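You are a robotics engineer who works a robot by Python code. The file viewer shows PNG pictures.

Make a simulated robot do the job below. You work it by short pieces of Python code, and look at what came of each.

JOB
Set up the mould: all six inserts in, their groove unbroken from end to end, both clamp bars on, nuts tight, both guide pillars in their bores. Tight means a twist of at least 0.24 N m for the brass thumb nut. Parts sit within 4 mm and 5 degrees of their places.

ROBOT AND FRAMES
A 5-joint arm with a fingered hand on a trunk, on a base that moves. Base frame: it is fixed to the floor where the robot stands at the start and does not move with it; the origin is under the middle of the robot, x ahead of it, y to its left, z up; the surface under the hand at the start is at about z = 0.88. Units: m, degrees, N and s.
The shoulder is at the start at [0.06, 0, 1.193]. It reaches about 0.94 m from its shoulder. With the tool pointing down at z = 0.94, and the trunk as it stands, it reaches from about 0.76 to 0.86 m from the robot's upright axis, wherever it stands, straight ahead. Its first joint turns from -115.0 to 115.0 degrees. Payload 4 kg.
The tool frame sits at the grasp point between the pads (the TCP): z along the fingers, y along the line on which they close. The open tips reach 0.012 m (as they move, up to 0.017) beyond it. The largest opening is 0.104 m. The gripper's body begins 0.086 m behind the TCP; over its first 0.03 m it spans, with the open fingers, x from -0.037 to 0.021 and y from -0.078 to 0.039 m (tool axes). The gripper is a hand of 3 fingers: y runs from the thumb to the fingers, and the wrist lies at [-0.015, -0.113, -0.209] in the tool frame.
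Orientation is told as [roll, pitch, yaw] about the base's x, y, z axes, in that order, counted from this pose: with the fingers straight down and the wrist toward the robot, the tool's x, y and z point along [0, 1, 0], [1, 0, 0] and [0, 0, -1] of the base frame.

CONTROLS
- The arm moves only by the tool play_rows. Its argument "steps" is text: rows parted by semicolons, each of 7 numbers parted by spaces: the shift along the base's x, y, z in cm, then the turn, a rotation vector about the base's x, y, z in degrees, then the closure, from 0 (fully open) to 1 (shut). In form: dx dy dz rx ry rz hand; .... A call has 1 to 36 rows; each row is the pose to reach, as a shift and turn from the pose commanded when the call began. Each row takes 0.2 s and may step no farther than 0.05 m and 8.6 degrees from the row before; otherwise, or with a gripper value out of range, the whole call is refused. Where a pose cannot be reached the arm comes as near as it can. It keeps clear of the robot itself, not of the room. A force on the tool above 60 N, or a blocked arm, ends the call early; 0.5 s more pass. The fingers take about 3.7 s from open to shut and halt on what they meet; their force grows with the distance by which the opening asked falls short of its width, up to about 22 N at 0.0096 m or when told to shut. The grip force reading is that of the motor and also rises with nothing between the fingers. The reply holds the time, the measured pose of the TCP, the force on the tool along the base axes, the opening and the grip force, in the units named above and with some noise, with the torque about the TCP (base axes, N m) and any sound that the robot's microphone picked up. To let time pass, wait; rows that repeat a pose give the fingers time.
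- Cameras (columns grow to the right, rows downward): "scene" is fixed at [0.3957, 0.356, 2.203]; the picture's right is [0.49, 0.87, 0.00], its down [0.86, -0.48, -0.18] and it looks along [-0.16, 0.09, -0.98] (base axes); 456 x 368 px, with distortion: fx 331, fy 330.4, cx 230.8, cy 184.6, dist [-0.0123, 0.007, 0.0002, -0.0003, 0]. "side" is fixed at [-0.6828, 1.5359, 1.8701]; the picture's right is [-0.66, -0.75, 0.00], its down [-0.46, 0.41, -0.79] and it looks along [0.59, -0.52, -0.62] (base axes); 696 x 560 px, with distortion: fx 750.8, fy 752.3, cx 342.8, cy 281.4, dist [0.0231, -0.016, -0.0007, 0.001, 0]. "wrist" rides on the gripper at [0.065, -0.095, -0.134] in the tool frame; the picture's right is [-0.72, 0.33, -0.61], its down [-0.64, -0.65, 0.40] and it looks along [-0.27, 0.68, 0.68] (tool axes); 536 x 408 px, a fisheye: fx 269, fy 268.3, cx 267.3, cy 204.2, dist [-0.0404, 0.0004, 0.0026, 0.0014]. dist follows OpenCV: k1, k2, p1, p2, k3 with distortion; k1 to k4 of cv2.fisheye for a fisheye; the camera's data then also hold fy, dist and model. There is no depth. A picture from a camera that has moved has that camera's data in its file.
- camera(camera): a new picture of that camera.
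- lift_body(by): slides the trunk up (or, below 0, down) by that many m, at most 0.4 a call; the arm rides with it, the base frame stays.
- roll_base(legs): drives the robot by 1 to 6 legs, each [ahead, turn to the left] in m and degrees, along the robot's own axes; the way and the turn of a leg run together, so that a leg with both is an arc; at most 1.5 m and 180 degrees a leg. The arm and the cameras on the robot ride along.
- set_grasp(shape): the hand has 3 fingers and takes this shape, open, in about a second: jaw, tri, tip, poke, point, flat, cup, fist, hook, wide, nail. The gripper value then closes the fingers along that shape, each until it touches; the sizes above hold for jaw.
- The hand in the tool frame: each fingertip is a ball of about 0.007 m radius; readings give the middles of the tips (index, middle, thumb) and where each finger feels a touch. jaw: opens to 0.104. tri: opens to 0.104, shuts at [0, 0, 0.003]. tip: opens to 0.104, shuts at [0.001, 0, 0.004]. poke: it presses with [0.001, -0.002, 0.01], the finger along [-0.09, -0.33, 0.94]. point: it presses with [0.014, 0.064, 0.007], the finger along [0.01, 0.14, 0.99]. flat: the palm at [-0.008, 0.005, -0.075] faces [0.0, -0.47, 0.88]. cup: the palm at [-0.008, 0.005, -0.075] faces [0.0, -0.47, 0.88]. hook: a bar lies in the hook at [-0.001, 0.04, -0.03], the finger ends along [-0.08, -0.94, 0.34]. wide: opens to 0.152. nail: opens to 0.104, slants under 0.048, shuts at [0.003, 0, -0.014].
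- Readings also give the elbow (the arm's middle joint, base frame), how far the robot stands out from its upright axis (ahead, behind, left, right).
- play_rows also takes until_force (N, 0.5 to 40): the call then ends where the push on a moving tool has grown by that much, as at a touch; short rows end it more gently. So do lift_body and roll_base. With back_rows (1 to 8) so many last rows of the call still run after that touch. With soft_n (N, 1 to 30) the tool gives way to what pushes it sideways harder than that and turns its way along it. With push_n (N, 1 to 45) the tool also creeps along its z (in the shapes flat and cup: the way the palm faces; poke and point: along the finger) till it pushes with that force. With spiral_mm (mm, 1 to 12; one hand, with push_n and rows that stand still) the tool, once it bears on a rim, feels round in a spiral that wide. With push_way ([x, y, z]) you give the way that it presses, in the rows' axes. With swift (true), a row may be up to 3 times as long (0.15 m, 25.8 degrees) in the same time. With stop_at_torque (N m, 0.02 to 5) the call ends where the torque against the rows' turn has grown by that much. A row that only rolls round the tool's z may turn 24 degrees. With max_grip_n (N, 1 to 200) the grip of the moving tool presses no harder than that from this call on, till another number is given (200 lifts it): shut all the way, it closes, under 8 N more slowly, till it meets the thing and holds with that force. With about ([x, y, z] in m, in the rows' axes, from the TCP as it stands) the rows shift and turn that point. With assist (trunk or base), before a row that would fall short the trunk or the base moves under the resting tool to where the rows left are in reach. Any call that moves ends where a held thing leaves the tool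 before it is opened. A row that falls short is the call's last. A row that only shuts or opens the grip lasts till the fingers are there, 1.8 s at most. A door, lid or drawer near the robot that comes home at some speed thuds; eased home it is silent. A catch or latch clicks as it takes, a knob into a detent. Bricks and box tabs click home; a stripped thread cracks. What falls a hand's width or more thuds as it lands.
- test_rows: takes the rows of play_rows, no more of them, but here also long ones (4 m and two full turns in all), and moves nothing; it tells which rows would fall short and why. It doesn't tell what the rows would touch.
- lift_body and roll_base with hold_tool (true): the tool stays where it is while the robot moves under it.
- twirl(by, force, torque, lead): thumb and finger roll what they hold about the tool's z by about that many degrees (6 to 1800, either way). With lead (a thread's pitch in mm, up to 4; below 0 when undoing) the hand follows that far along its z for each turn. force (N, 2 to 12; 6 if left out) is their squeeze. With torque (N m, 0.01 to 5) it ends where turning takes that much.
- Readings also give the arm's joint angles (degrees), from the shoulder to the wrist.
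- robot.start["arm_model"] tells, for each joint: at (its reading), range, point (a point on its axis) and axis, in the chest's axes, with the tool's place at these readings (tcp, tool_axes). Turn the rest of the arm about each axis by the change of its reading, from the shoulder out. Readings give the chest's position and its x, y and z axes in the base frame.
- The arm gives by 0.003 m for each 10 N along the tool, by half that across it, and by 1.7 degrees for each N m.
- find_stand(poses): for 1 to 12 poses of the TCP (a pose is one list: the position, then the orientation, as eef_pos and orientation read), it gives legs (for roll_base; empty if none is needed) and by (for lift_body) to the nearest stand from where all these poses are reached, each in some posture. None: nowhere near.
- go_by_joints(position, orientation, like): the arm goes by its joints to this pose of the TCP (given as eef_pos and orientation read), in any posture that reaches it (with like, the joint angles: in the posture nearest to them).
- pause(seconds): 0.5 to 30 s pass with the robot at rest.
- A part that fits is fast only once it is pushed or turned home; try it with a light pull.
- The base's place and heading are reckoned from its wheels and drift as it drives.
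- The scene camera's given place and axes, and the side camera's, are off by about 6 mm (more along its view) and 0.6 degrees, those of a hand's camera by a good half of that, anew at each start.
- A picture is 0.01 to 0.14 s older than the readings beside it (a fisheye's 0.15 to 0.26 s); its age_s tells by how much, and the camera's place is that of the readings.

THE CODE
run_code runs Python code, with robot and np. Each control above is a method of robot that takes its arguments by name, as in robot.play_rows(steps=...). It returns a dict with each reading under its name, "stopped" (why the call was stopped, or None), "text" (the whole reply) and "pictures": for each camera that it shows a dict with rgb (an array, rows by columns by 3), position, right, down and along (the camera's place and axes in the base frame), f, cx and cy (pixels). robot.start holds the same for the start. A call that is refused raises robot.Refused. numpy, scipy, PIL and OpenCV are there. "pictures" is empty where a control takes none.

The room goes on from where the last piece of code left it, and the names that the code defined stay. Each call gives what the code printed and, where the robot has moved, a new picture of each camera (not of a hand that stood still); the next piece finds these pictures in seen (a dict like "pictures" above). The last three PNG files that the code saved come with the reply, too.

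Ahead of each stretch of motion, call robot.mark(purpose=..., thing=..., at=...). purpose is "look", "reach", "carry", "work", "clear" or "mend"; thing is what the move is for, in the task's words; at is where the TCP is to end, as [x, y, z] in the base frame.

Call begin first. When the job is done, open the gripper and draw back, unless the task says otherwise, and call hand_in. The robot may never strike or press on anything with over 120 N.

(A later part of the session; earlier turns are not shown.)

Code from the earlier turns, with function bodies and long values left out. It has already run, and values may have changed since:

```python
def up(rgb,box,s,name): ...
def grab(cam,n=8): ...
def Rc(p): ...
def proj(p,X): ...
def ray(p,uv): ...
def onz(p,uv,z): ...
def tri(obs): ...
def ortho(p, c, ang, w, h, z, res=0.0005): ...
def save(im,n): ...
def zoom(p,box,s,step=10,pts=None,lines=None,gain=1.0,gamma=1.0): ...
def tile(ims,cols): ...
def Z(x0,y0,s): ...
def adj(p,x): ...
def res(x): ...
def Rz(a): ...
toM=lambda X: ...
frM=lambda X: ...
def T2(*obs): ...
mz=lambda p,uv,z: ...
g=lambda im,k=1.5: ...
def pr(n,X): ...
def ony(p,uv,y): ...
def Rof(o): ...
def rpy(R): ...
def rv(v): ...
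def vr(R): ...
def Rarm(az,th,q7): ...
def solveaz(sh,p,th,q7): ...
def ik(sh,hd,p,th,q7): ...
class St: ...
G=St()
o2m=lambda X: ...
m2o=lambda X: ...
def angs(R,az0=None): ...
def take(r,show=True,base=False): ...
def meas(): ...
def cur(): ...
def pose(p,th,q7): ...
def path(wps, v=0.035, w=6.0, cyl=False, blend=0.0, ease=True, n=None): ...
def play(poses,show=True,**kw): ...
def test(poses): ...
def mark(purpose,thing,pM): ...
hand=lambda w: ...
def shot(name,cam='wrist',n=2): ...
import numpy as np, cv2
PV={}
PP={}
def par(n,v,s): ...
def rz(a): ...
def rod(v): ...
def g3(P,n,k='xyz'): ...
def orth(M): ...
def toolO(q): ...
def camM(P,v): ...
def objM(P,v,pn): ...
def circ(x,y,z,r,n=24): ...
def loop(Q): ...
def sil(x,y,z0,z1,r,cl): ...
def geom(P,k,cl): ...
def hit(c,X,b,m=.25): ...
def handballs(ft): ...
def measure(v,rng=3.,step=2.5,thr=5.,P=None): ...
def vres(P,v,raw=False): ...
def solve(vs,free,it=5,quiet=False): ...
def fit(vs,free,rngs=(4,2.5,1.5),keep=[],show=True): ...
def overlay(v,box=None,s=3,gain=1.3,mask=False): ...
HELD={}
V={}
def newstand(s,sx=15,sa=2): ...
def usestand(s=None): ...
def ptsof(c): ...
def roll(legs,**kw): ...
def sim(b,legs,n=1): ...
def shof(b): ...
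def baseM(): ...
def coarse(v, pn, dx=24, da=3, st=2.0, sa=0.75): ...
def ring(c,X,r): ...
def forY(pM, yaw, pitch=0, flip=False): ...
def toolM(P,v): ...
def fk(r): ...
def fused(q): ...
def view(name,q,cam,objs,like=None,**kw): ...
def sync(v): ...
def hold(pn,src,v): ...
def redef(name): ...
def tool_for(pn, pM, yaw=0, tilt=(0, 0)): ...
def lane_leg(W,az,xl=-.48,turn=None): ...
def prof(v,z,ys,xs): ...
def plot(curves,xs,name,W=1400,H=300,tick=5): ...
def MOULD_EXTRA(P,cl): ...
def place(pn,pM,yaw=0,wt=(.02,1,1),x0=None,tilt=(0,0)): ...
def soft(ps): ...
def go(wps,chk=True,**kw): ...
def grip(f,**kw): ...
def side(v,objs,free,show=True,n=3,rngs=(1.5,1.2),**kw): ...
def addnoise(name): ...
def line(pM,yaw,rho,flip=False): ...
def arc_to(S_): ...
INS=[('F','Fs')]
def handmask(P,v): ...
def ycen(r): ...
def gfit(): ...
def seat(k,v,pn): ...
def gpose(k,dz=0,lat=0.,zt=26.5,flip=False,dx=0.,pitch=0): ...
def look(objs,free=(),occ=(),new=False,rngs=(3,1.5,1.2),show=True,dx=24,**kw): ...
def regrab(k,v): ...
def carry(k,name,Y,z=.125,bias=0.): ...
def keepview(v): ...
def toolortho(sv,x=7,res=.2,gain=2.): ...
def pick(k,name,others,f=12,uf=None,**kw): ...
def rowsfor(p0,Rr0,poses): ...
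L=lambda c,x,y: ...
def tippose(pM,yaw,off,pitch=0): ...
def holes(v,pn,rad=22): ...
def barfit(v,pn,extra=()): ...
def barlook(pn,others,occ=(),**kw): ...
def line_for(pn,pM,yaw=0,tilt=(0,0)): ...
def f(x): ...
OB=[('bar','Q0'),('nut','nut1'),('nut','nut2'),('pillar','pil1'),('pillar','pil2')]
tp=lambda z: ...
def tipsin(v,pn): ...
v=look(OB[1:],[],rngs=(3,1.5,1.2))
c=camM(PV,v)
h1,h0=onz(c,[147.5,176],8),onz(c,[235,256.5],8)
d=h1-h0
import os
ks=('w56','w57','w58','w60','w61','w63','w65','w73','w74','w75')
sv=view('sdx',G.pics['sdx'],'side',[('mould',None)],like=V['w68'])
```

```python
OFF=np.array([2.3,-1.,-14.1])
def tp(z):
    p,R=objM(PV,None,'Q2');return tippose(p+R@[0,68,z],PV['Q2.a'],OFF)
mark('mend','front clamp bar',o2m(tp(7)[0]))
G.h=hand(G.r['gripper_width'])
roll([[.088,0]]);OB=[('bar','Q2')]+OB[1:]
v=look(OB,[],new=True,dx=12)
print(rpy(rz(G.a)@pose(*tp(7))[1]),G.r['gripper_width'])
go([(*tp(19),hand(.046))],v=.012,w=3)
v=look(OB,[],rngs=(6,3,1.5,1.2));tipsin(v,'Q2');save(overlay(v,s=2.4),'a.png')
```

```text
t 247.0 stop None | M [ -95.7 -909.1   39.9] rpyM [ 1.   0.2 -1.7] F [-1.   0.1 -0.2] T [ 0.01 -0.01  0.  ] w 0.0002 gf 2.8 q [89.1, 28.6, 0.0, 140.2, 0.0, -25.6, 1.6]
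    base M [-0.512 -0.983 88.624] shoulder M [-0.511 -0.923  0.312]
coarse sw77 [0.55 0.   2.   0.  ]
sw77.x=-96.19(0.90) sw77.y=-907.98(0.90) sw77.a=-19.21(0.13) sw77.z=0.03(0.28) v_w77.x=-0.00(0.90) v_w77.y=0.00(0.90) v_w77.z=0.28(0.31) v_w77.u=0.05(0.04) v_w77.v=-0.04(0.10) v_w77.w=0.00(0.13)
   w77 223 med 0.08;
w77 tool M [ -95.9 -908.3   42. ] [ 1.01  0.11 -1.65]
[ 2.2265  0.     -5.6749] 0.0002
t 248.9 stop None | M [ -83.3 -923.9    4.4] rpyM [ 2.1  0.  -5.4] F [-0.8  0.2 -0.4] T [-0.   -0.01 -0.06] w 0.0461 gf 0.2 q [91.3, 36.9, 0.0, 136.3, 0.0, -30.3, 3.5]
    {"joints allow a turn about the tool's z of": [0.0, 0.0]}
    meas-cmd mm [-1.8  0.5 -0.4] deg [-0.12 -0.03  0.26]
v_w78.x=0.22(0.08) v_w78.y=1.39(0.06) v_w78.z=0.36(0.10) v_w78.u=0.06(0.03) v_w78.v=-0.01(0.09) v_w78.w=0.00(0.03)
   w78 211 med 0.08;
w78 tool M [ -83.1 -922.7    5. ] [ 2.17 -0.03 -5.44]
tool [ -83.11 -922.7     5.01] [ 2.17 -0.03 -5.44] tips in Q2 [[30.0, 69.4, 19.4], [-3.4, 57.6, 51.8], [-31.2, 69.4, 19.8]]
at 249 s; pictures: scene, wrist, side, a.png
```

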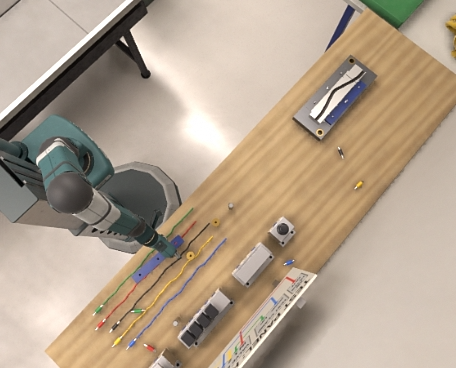

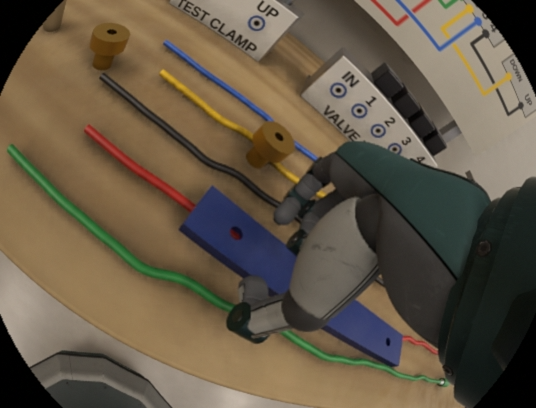

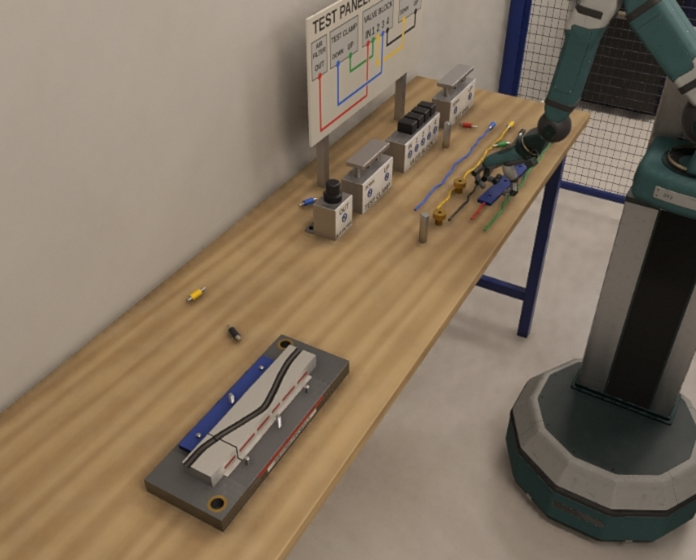

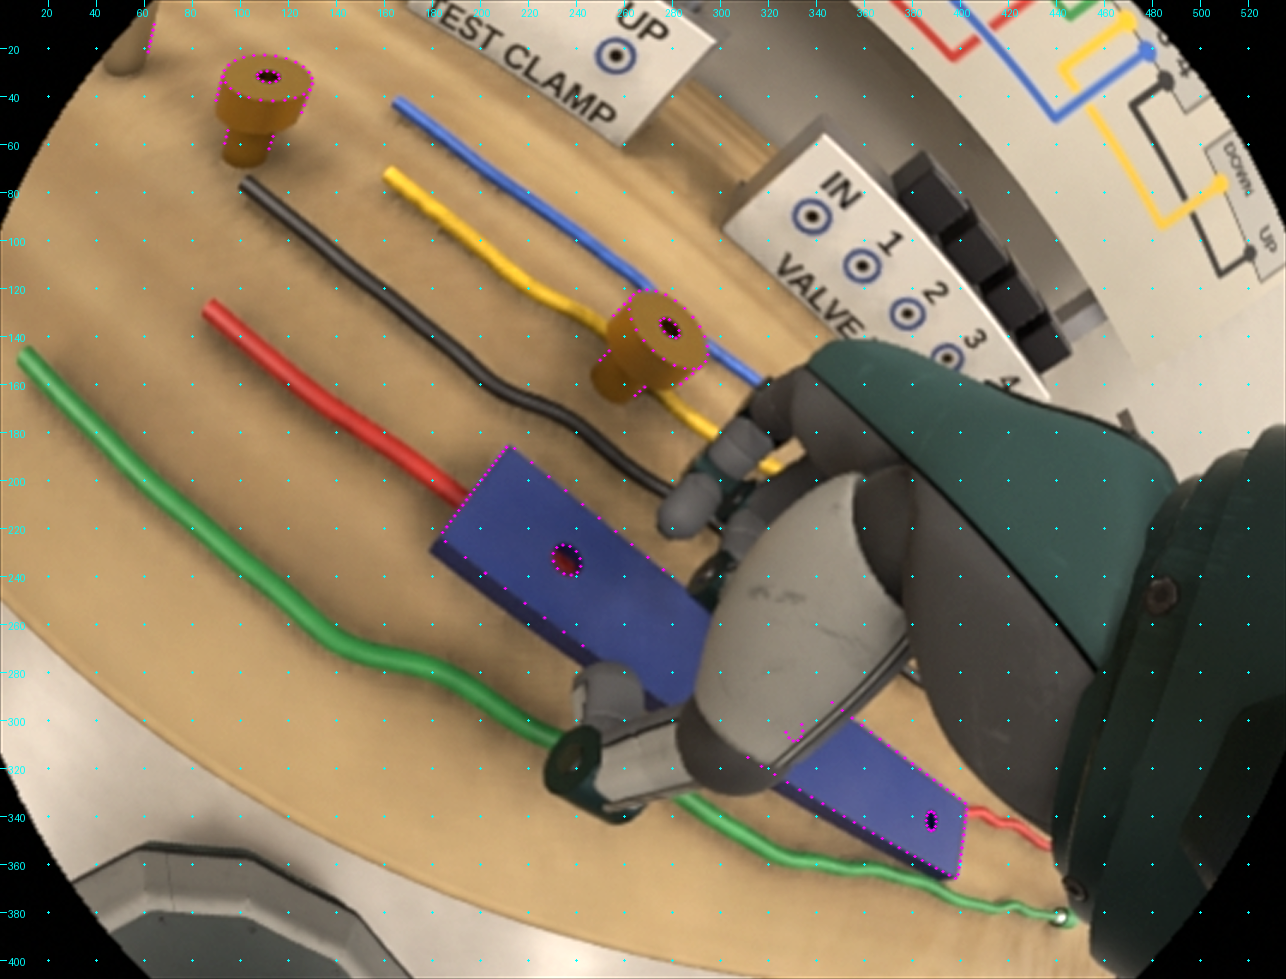

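```python
go([(*tp(6.5),hand(.046))],v=.003,w=2,until_force=2.5,ease=False)
pp=G.cmd[0]
play([(pp,G.cmd[1],1.0),(pp,G.cmd[1],1.0),(pp,G.cmd[1],1.0)],push_n=4,max_grip_n=9);G.lost=True
for c,e_,s_ in zip('xyzuva',(PV['Q2.x'],PV['Q2.y'],0,0,0,PV['Q2.a']),(2,2,1,1,2,2)): par('Q3.'+c,e_,s_)
v=look([('bar','Q3')]+OB[1:],['Q3.*'],rngs=(4,3,1.5,1.2));tipsin(v,'Q3');save(overlay(v,s=2.4),'a.png')
hold('Qh','Q3',v)
for c in 'uva': par('Qh.'+c,0,4)
p0,t0,q0=cur();pm=o2m(p0);g1=forY([-.108,pm[1]+.008,pm[2]+.012],0)
ps=[(*pose(p0+[0,0,z],t0,q0),1.) for z in(.002,.005)]
c_=G.cmd;G.cmd=ps[-1][:2];ps+=path([(p0+[0,0,.011],t0,q0,1.),(*g1,1.)],v=.007,w=2,blend=.005);G.cmd=c_
if test(ps): play(soft(ps))
print(G.r['fingertips'])
v=barlook('Qh',OB[1:]);save(overlay(v,s=2.4),'b.png')
```

```text
t 250.2 stop None | M [ -80.6 -927.3   -7.5] rpyM [ 2.2  0.  -5.8] F [ 0.3 -0.7  1.1] T [-0.03  0.    0.02] w 0.0462 gf 0.0 q [91.7, 39.3, 0.0, 135.1, 0.0, -31.4, 3.6]
    {'touch': [[0.0033, 0.0272, -0.0059], None, [-0.0036, -0.0259, -0.006]], "joints allow a turn about the tool's z of": [0.0, 0.0]}
    meas-cmd mm [ 1.9 -1.8  0.2] deg [-0.04 -0.01 -0.14]
t 252.3 stop None | M [ -81.  -926.3   -8.1] rpyM [ 2.2  0.1 -5.7] F [-2.1 -0.4  4.3] T [0.   0.   0.05] w 0.0307 gf 8.8 q [91.6, 39.3, 0.0, 135.2, 0.0, -31.4, 3.6]
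    {'mean force': [-1.35, -1.88, 4.64], 'touch': [[-0.0007, 0.0161, -0.0099], None, [-0.0013, -0.0202, -0.0113]], "joints allow a turn about the tool's z of": [0.0, 0.0]}
Q3.x=-89.31(0.43) Q3.y=-990.53(0.21) Q3.z=0.37(0.38) Q3.u=0.17(0.16) Q3.v=0.26(0.32) Q3.a=-5.53(0.15) v_w79.x=-0.28(0.29) v_w79.y=1.45(0.18) v_w79.z=-0.37(0.23) v_w79.u=0.03(0.07) v_w79.v=-0.00(0.12) v_w79.w=-0.04(0.10)
   w79 215 med 0.07;
w79 tool M [ -80.9 -925.6   -7.9] [ 2.22  0.08 -5.83]
tool [ -80.88 -925.62   -7.86] [ 2.22  0.08 -5.83] tips in Q3 [[23.1, 66.4, 5.8], [-2.2, 54.5, 47.8], [-22.9, 67.2, 6.9]]
9 rows: every row is in reach
t 255.5 stop None | M [-108.5 -919.9    4. ] rpyM [-1.2 -0.1  0.1] F [-0.5  0.1 -4.4] T [-0.01 -0.02  0.03] w 0.0294 gf 9.1 q [90.3, 35.8, 0.0, 140.5, 0.0, -33.4, -2.0]
    {'touch': [[-0.0001, 0.0172, -0.0106], None, [-0.0006, -0.0191, -0.0128]], "joints allow a turn about the tool's z of": [0.0, 0.0]}
    meas-cmd mm [ 0.3 -2.3 -0.1] deg [-0.16 -0.16  0.09]
[[0.0024, 0.022, -0.0121], [-0.0089, -0.0025, -0.0591], [0.0011, -0.0241, -0.0137]]
w80 tool M [-107.9 -917.8    3.5] [-1.18 -0.1  -0.03]
   held Qh [-109.8  -982.67   15.57] [-3.25  0.11  0.25]
1 holes
Qh.x=-2.28(0.39) Qh.y=-65.68(0.11) Qh.z=8.51(0.33) Qh.u=1.07(0.25) Qh.v=0.08(0.77) Qh.a=0.16(0.24) v_w80.x=-0.36(0.32) v_w80.y=1.86(0.25) v_w80.z=-0.79(0.29) v_w80.u=0.01(0.07) v_w80.v=0.02(0.12) v_w80.w=-0.04(0.11)
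   w80 144 med 0.18;
   bar [-109.92 -982.96   15.7 ] [-2.18  0.2   0.41]
   tips in bar [[24.4, 67.5, 2.5], [-0.4, 55.6, 49.2], [-21.7, 66.6, 3.9]] touch [[19.6, 65.1, 1.0], None, [-16.7, 64.8, 3.0]]
at 255 s; pictures: scene, wrist, side, a.png, b.png
```

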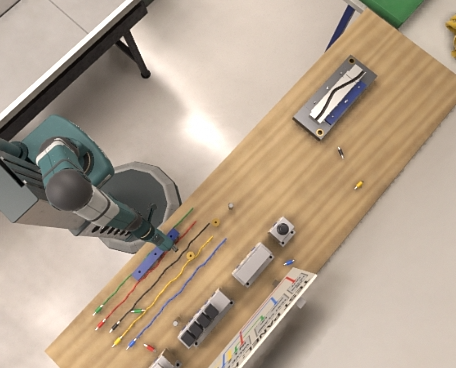

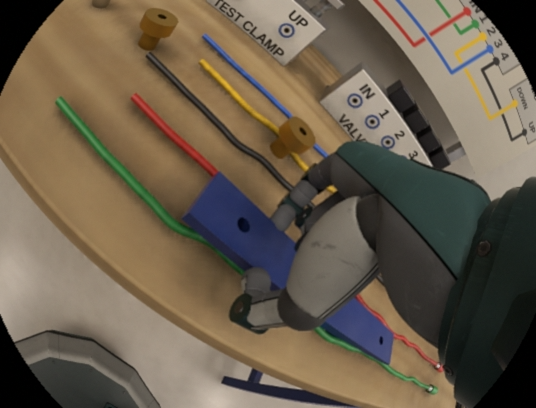

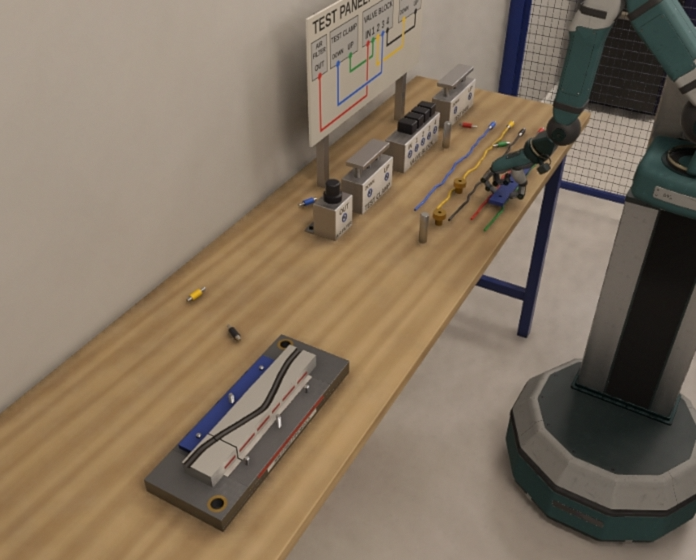

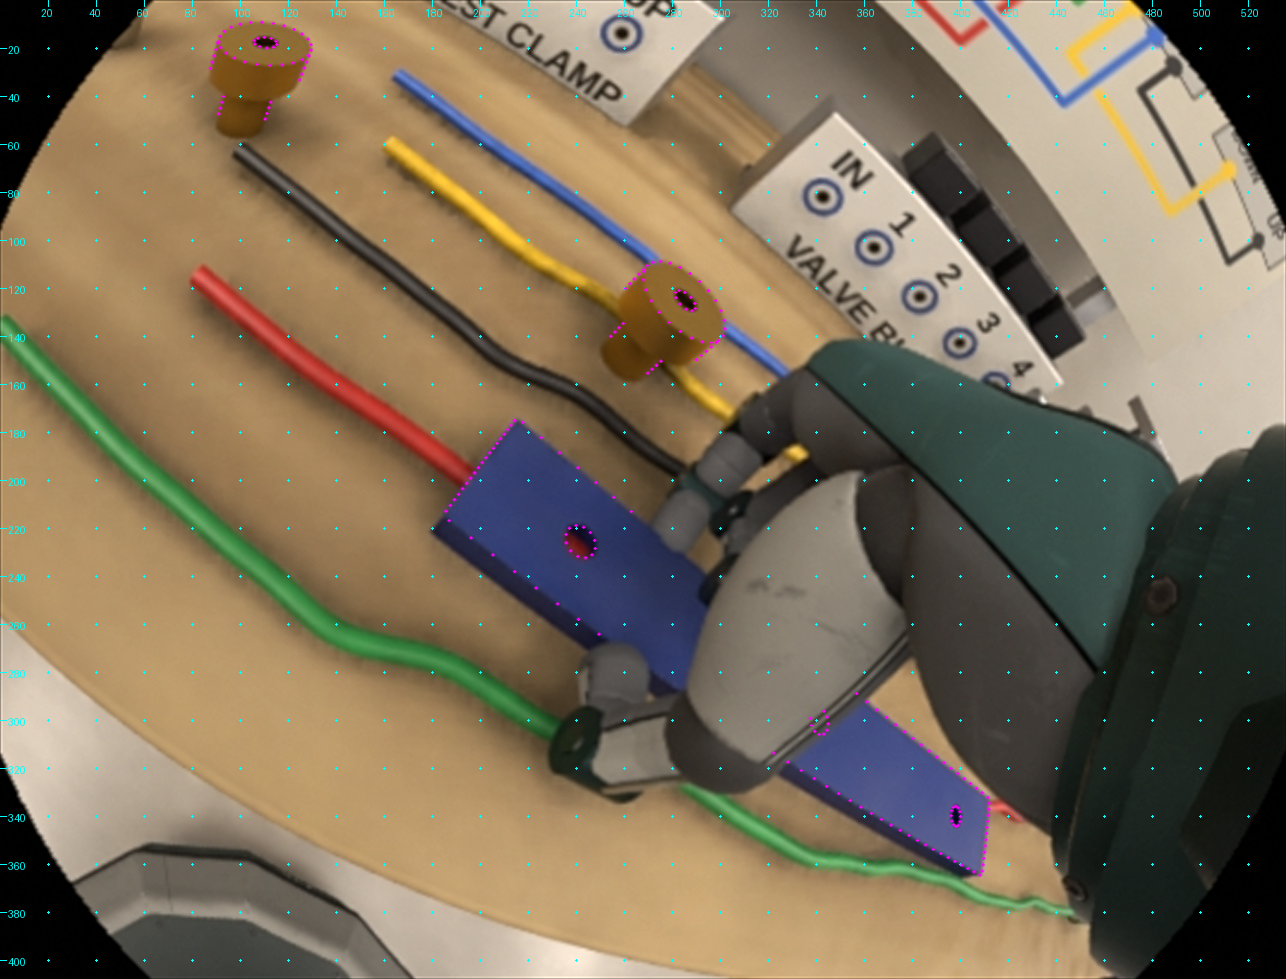

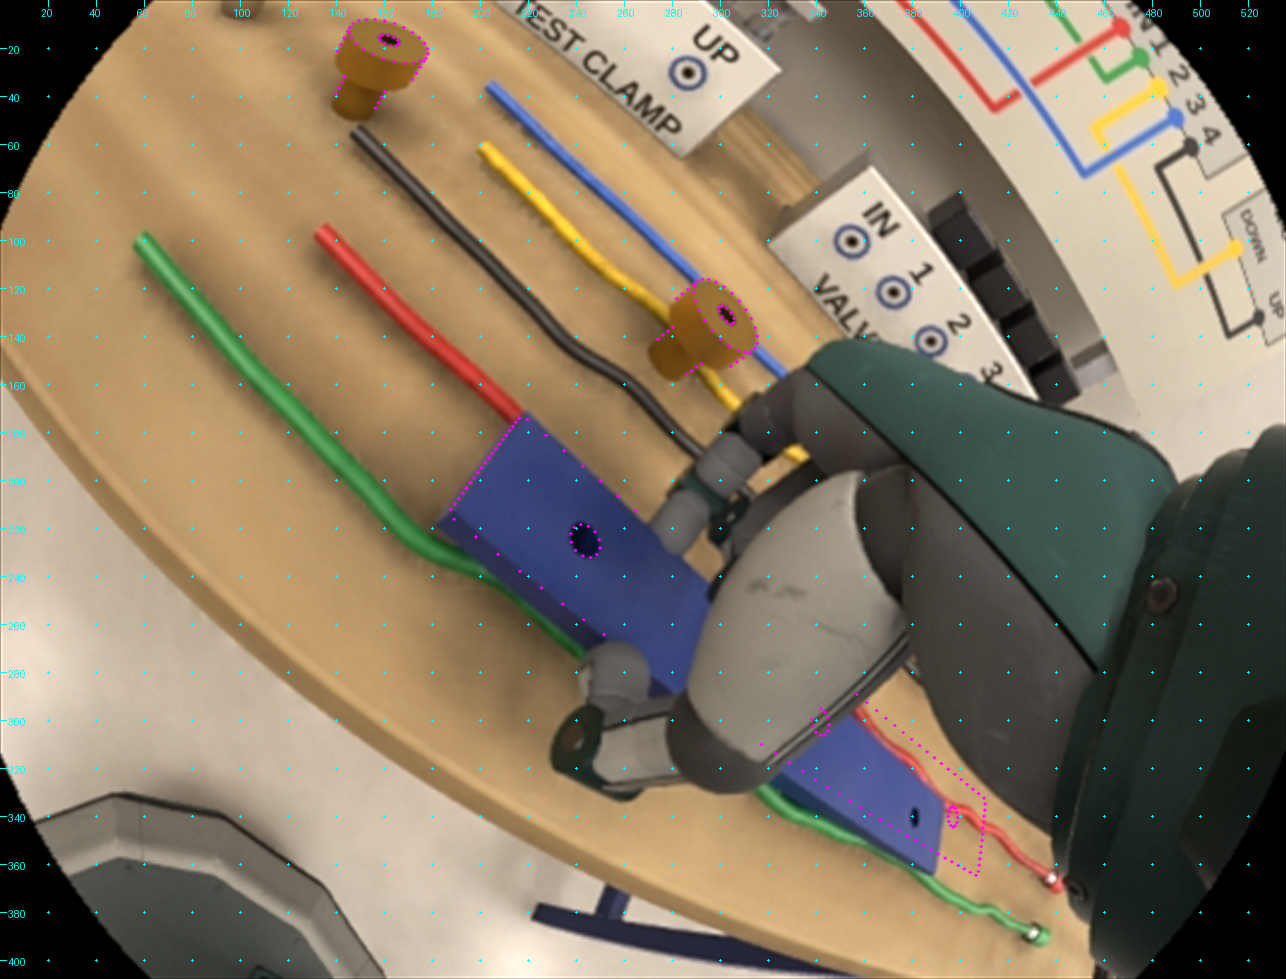

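```python
def dragfit(v,pn,s=67.):
    p,R=toolM(PV,v);gp=p+R@[2,-1,-5.5];best=None
    v['objs']=[('bar',pn)]+[o for o in v['objs'] if o[0]!='bar' or o[1]=='barR']
    im=v['pic']['avg'];blue=((im[...,2]>im[...,0]*1.12+4)&(im[...,2]>45));c=camM(PV,v)
    Q=np.array([(x,y,8) for x in np.linspace(-17,17,12) for y in np.linspace(-119,119,60)])
    for a in np.arange(-20,10,.25):
        uu=np.degrees(np.arcsin(gp[2]/(120+s)));Rb=rz(a)@rod([uu,0,0]);pb=gp-Rb@[0,s,0];U=np.clip(np.round(proj(c,pb+Q@Rb.T)).astype(int),0,[535,407]);sc=blue[U[:,1],U[:,0]].mean()
        if best is None or sc>best[0]: best=(sc,a,pb,rz(a)@[uu,0,0])
    for c_,e_,s_ in zip('xyzuva',(*best[2],*best[3][:2],best[1]),(2,2,2,2,2,2)): par(pn+'.'+c_,e_,s_)
    barfit(v,pn);tipsin(v,pn)
dragfit(v,'Q4')
legs=[[.582,1.2]];print(sim(baseM(),legs,3))
roll(legs)
v=look([('mould',None)]+INS+[('bar','barR')],[],new=True);dragfit(v,'Q5');save(overlay(v,s=2.4),'b.png')
```

```text
1 holes
v_w80.x=-0.35(0.31) v_w80.y=1.86(0.24) v_w80.z=-0.80(0.29) v_w80.u=0.01(0.07) v_w80.v=0.01(0.12) v_w80.w=-0.04(0.11) Q4.x=-108.63(0.47) Q4.y=-981.88(0.27) Q4.z=6.84(0.42) Q4.u=3.28(0.14) Q4.v=0.31(0.34) Q4.a=1.12(0.16)
   w80 205 med 0.13;
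   bar [-108.63 -981.88    6.84] [3.29 0.24 1.13]
tool [-107.94 -917.85    3.47] [-1.18 -0.1  -0.03] tips in Q4 [[23.9, 66.6, 5.0], [-1.0, 59.5, 52.6], [-22.2, 66.3, 6.4]]
[[-0.5084 -0.789  89.0727]
 [-0.506  -0.595  89.4727]
 [-0.5048 -0.401  89.8727]]
t 258.9 stop None | M [-107.9 -319.5    3.4] rpyM [-1.3 -0.1  1.9] F [-0.2 -0.3 -4.2] T [-0.   -0.03  0.02] w 0.0287 gf 9.3 q [90.4, 35.9, 0.0, 140.5, 0.0, -33.5, -2.0]
    {'touch': [[0.0012, 0.0171, -0.0105], None, [0.0003, -0.019, -0.0115]]}
    base M [-0.509 -0.396 90.793] shoulder M [-0.51  -0.336  0.311]
coarse sw81 [ 0.48  0.    6.   -0.75]
sw81.x=-105.11(1.03) sw81.y=-314.03(0.95) sw81.a=-19.51(0.18) sw81.z=-0.02(0.29) v_w81.x=0.01(0.90) v_w81.y=0.02(0.90) v_w81.z=-0.15(0.47) v_w81.u=-0.05(0.10) v_w81.v=0.13(0.09) v_w81.w=-0.00(0.13)
   w81 156 med 0.21;
w81 tool M [-104.8 -314.     3.4] [-1.29  0.03  1.66]
2 holes
v_w81.x=0.03(0.41) v_w81.y=0.01(0.25) v_w81.z=-0.18(0.38) v_w81.u=-0.04(0.10) v_w81.v=0.12(0.08) v_w81.w=0.01(0.09) Q5.x=-104.45(0.50) Q5.y=-377.51(0.27) Q5.z=6.43(0.52) Q5.u=3.07(0.15) Q5.v=0.71(0.33) Q5.a=2.24(0.14)
   w81 265 med 0.18;
   bar [-104.45 -377.51    6.43] [3.09 0.59 2.26]
tool [-104.75 -314.      3.36] [-1.28  0.03  1.67] tips in Q5 [[22.8, 66.7, 5.8], [-0.9, 58.9, 53.1], [-22.0, 65.6, 6.9]]
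at 259 s; pictures: scene, wrist, side, b.png
```

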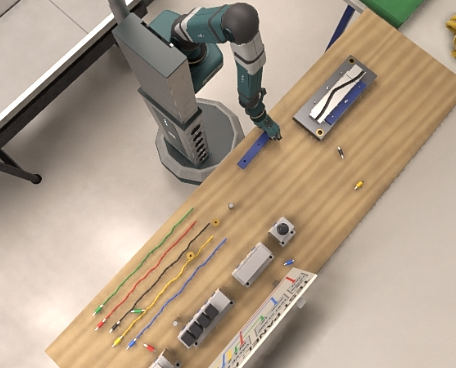

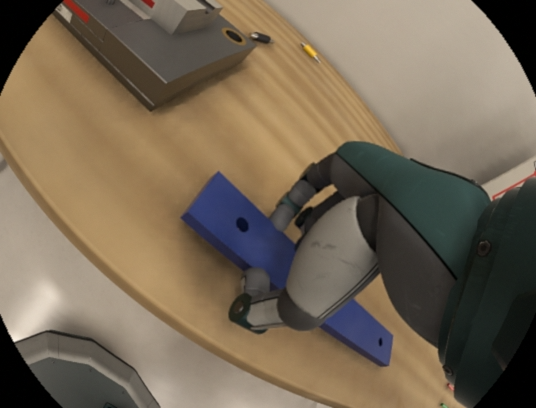

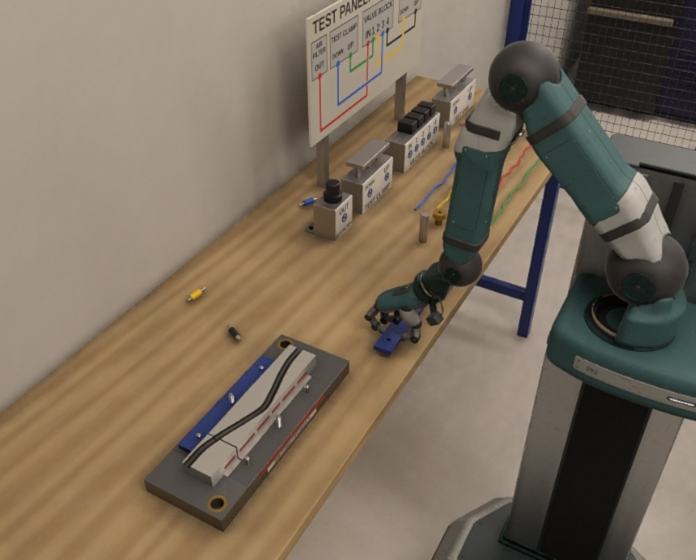

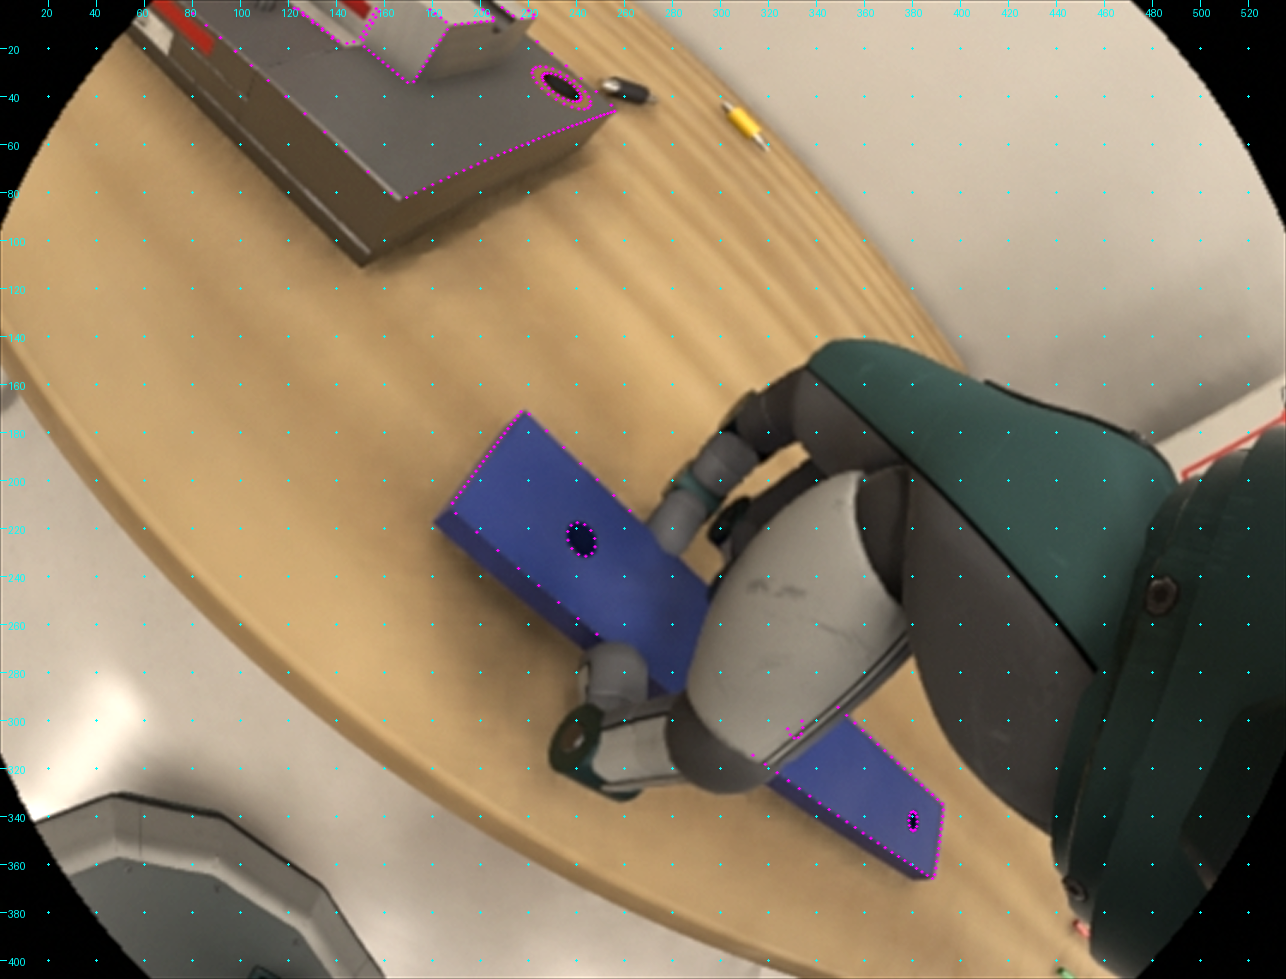

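```python
w_=[forY([-.088,-.288,.021],-1.5),forY([-.059,-.229,.022],-5),forY([-.059,-.229,.0158],-5)]
print([np.round(rpy(rz(G.a)@pose(*x)[1]),1) for x in w_])
go([(*x,1.) for x in w_],v=.009,w=2,blend=.008)
v=look([('mould',None)]+INS+[('bar','barR')],[],rngs=(5,3,1.5,1.2));dragfit(v,'Q6');save(overlay(v,s=2.4),'b.png')
```

```text
[array([ 3.4,  0. , -1.5]), array([11.1,  0. , -5. ]), array([11.1,  0. , -5. ])]
t 262.0 stop None | M [ -57.9 -230.1   18.3] rpyM [11.  -0.2 -4.9] F [-1.2 -1.5  3. ] T [ 0.02  0.07 -0.06] w 0.0293 gf 9.4 q [81.2, 36.6, 0.0, 132.8, 0.0, -27.9, 17.8]
    {'touch': [[0.0011, 0.0172, -0.0113], None, [-0.0004, -0.019, -0.0104]], "joints allow a turn about the tool's z of": [0.0, 0.0]}
    meas-cmd mm [ 1.4 -0.6  2.5] deg [-0.07 -0.22  0.09]
v_w82.x=-0.81(0.23) v_w82.y=-0.65(0.16) v_w82.z=0.96(0.23) v_w82.u=-0.13(0.06) v_w82.v=0.37(0.07) v_w82.w=0.01(0.07)
   w82 533 med 0.21;
w82 tool M [ -59.2 -231.1   19.2] [10.82  0.17 -4.9 ]
1 holes
v_w82.x=-1.00(0.17) v_w82.y=-2.56(0.08) v_w82.z=0.97(0.18) v_w82.u=0.01(0.04) v_w82.v=0.44(0.06) v_w82.w=0.07(0.05) Q6.x=-66.15(0.33) Q6.y=-298.72(0.11) Q6.z=17.24(0.38) Q6.u=7.80(0.17) Q6.v=0.32(0.34) Q6.a=-4.49(0.15)
   w82 690 med 0.17;
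   bar [ -66.15 -298.72   17.24] [ 7.75  0.93 -4.43]
tool [ -59.34 -232.99   19.25] [10.96  0.25 -4.84] tips in Q6 [[22.2, 67.7, 5.8], [-1.6, 53.5, 51.6], [-22.6, 66.2, 6.5]]
at 262 s; pictures: scene, wrist, side, b.png
```

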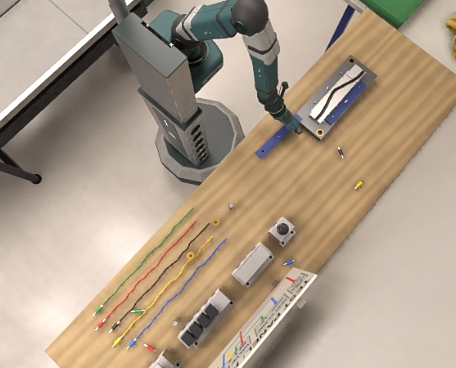

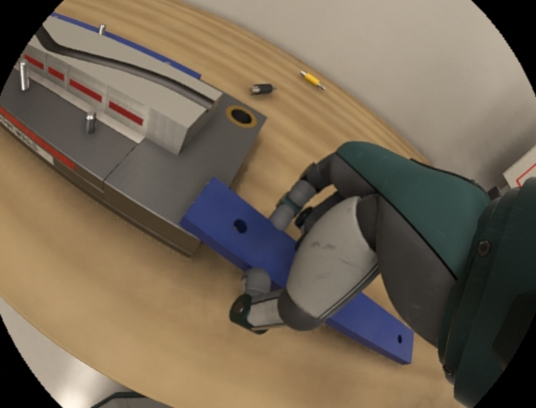

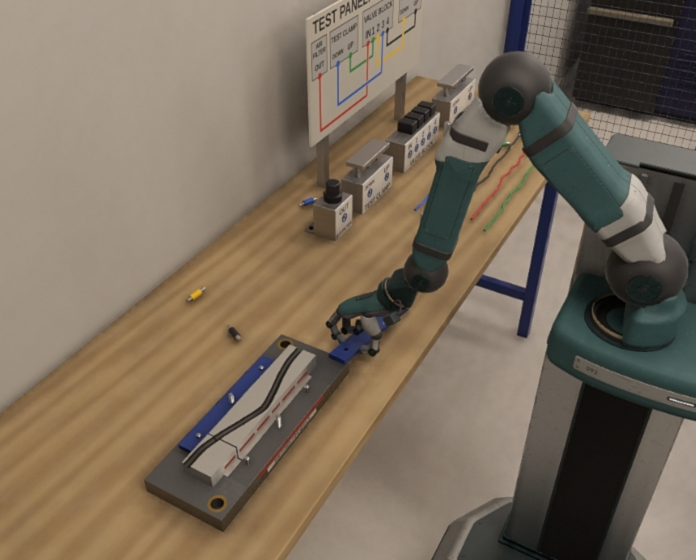

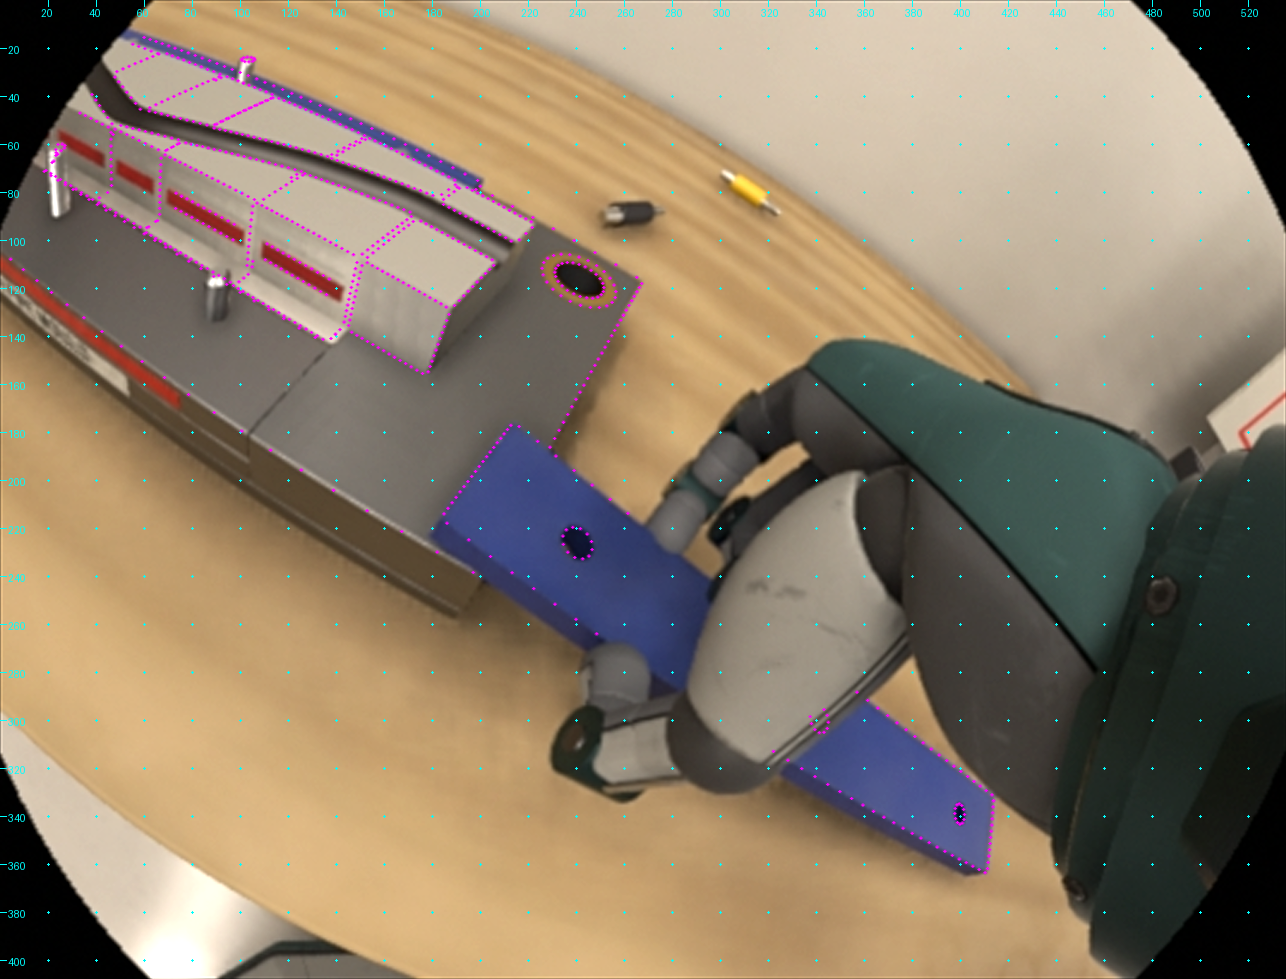

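```python
G.lost=True
v=look([('mould',None)]+INS+[('bar','barR')],[],rngs=(5,3,1.5,1.2),occ=[('bar','Q6')])
for c_,e_,s_ in zip('xyzuva',(-64.5,-300,15,7.15,-.55,-4.5),(3,3,.2,.1,.2,2)): par('Q7.'+c_,e_,s_)
v['objs']=[('bar','Q7')]+v['objs'];v['occ']=[];barfit(v,'Q7');tipsin(v,'Q7');save(overlay(v,(160,140,430,380),5),'a.png')
for c_ in 'zuv': par('Q7.'+c_,PV['Q7.'+c_],3)
barfit(v,'Q7');tipsin(v,'Q7');save(overlay(v,(160,140,430,380),5),'b.png')
q=shot('sdy','side',4);save(zoom(q,(300,260,460,400),7,gain=1.5),'c.png')
```

```text
v_w83.x=-1.04(0.17) v_w83.y=-2.59(0.08) v_w83.z=1.06(0.18) v_w83.u=-0.01(0.04) v_w83.v=0.47(0.06) v_w83.w=0.07(0.05)
   w83 580 med 0.2;
w83 tool M [ -59.4 -233.    19.3] [10.94  0.28 -4.84]
1 holes
v_w83.x=-0.71(0.14) v_w83.y=-2.53(0.07) v_w83.z=0.48(0.14) v_w83.u=0.09(0.04) v_w83.v=0.30(0.06) v_w83.w=0.10(0.05) Q7.x=-64.71(0.20) Q7.y=-298.78(0.11) Q7.z=15.26(0.17) Q7.u=7.18(0.08) Q7.v=-0.52(0.17) Q7.a=-4.98(0.09)
   w83 665 med 0.19;
   bar [ -64.71 -298.78   15.26] [ 7.2   0.1  -4.97]
tool [ -59.05 -232.95   18.76] [11.06  0.11 -4.81] tips in Q7 [[20.6, 68.0, 7.6], [-2.5, 53.1, 53.6], [-24.2, 66.1, 8.9]]
1 holes
v_w83.x=-1.01(0.17) v_w83.y=-2.58(0.08) v_w83.z=0.98(0.18) v_w83.u=0.00(0.04) v_w83.v=0.44(0.06) v_w83.w=0.07(0.05) Q7.x=-66.27(0.33) Q7.y=-298.72(0.11) Q7.z=17.38(0.38) Q7.u=7.86(0.17) Q7.v=0.40(0.35) Q7.a=-4.43(0.14)
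   w83 686 med 0.17;
   bar [ -66.27 -298.72   17.38] [ 7.81  1.01 -4.36]
tool [ -59.36 -233.     19.26] [10.96  0.25 -4.84] tips in Q7 [[22.4, 67.7, 5.6], [-1.5, 53.6, 51.4], [-22.4, 66.2, 6.3]]
at 262 s; pictures: a.png, b.png, c.png
```

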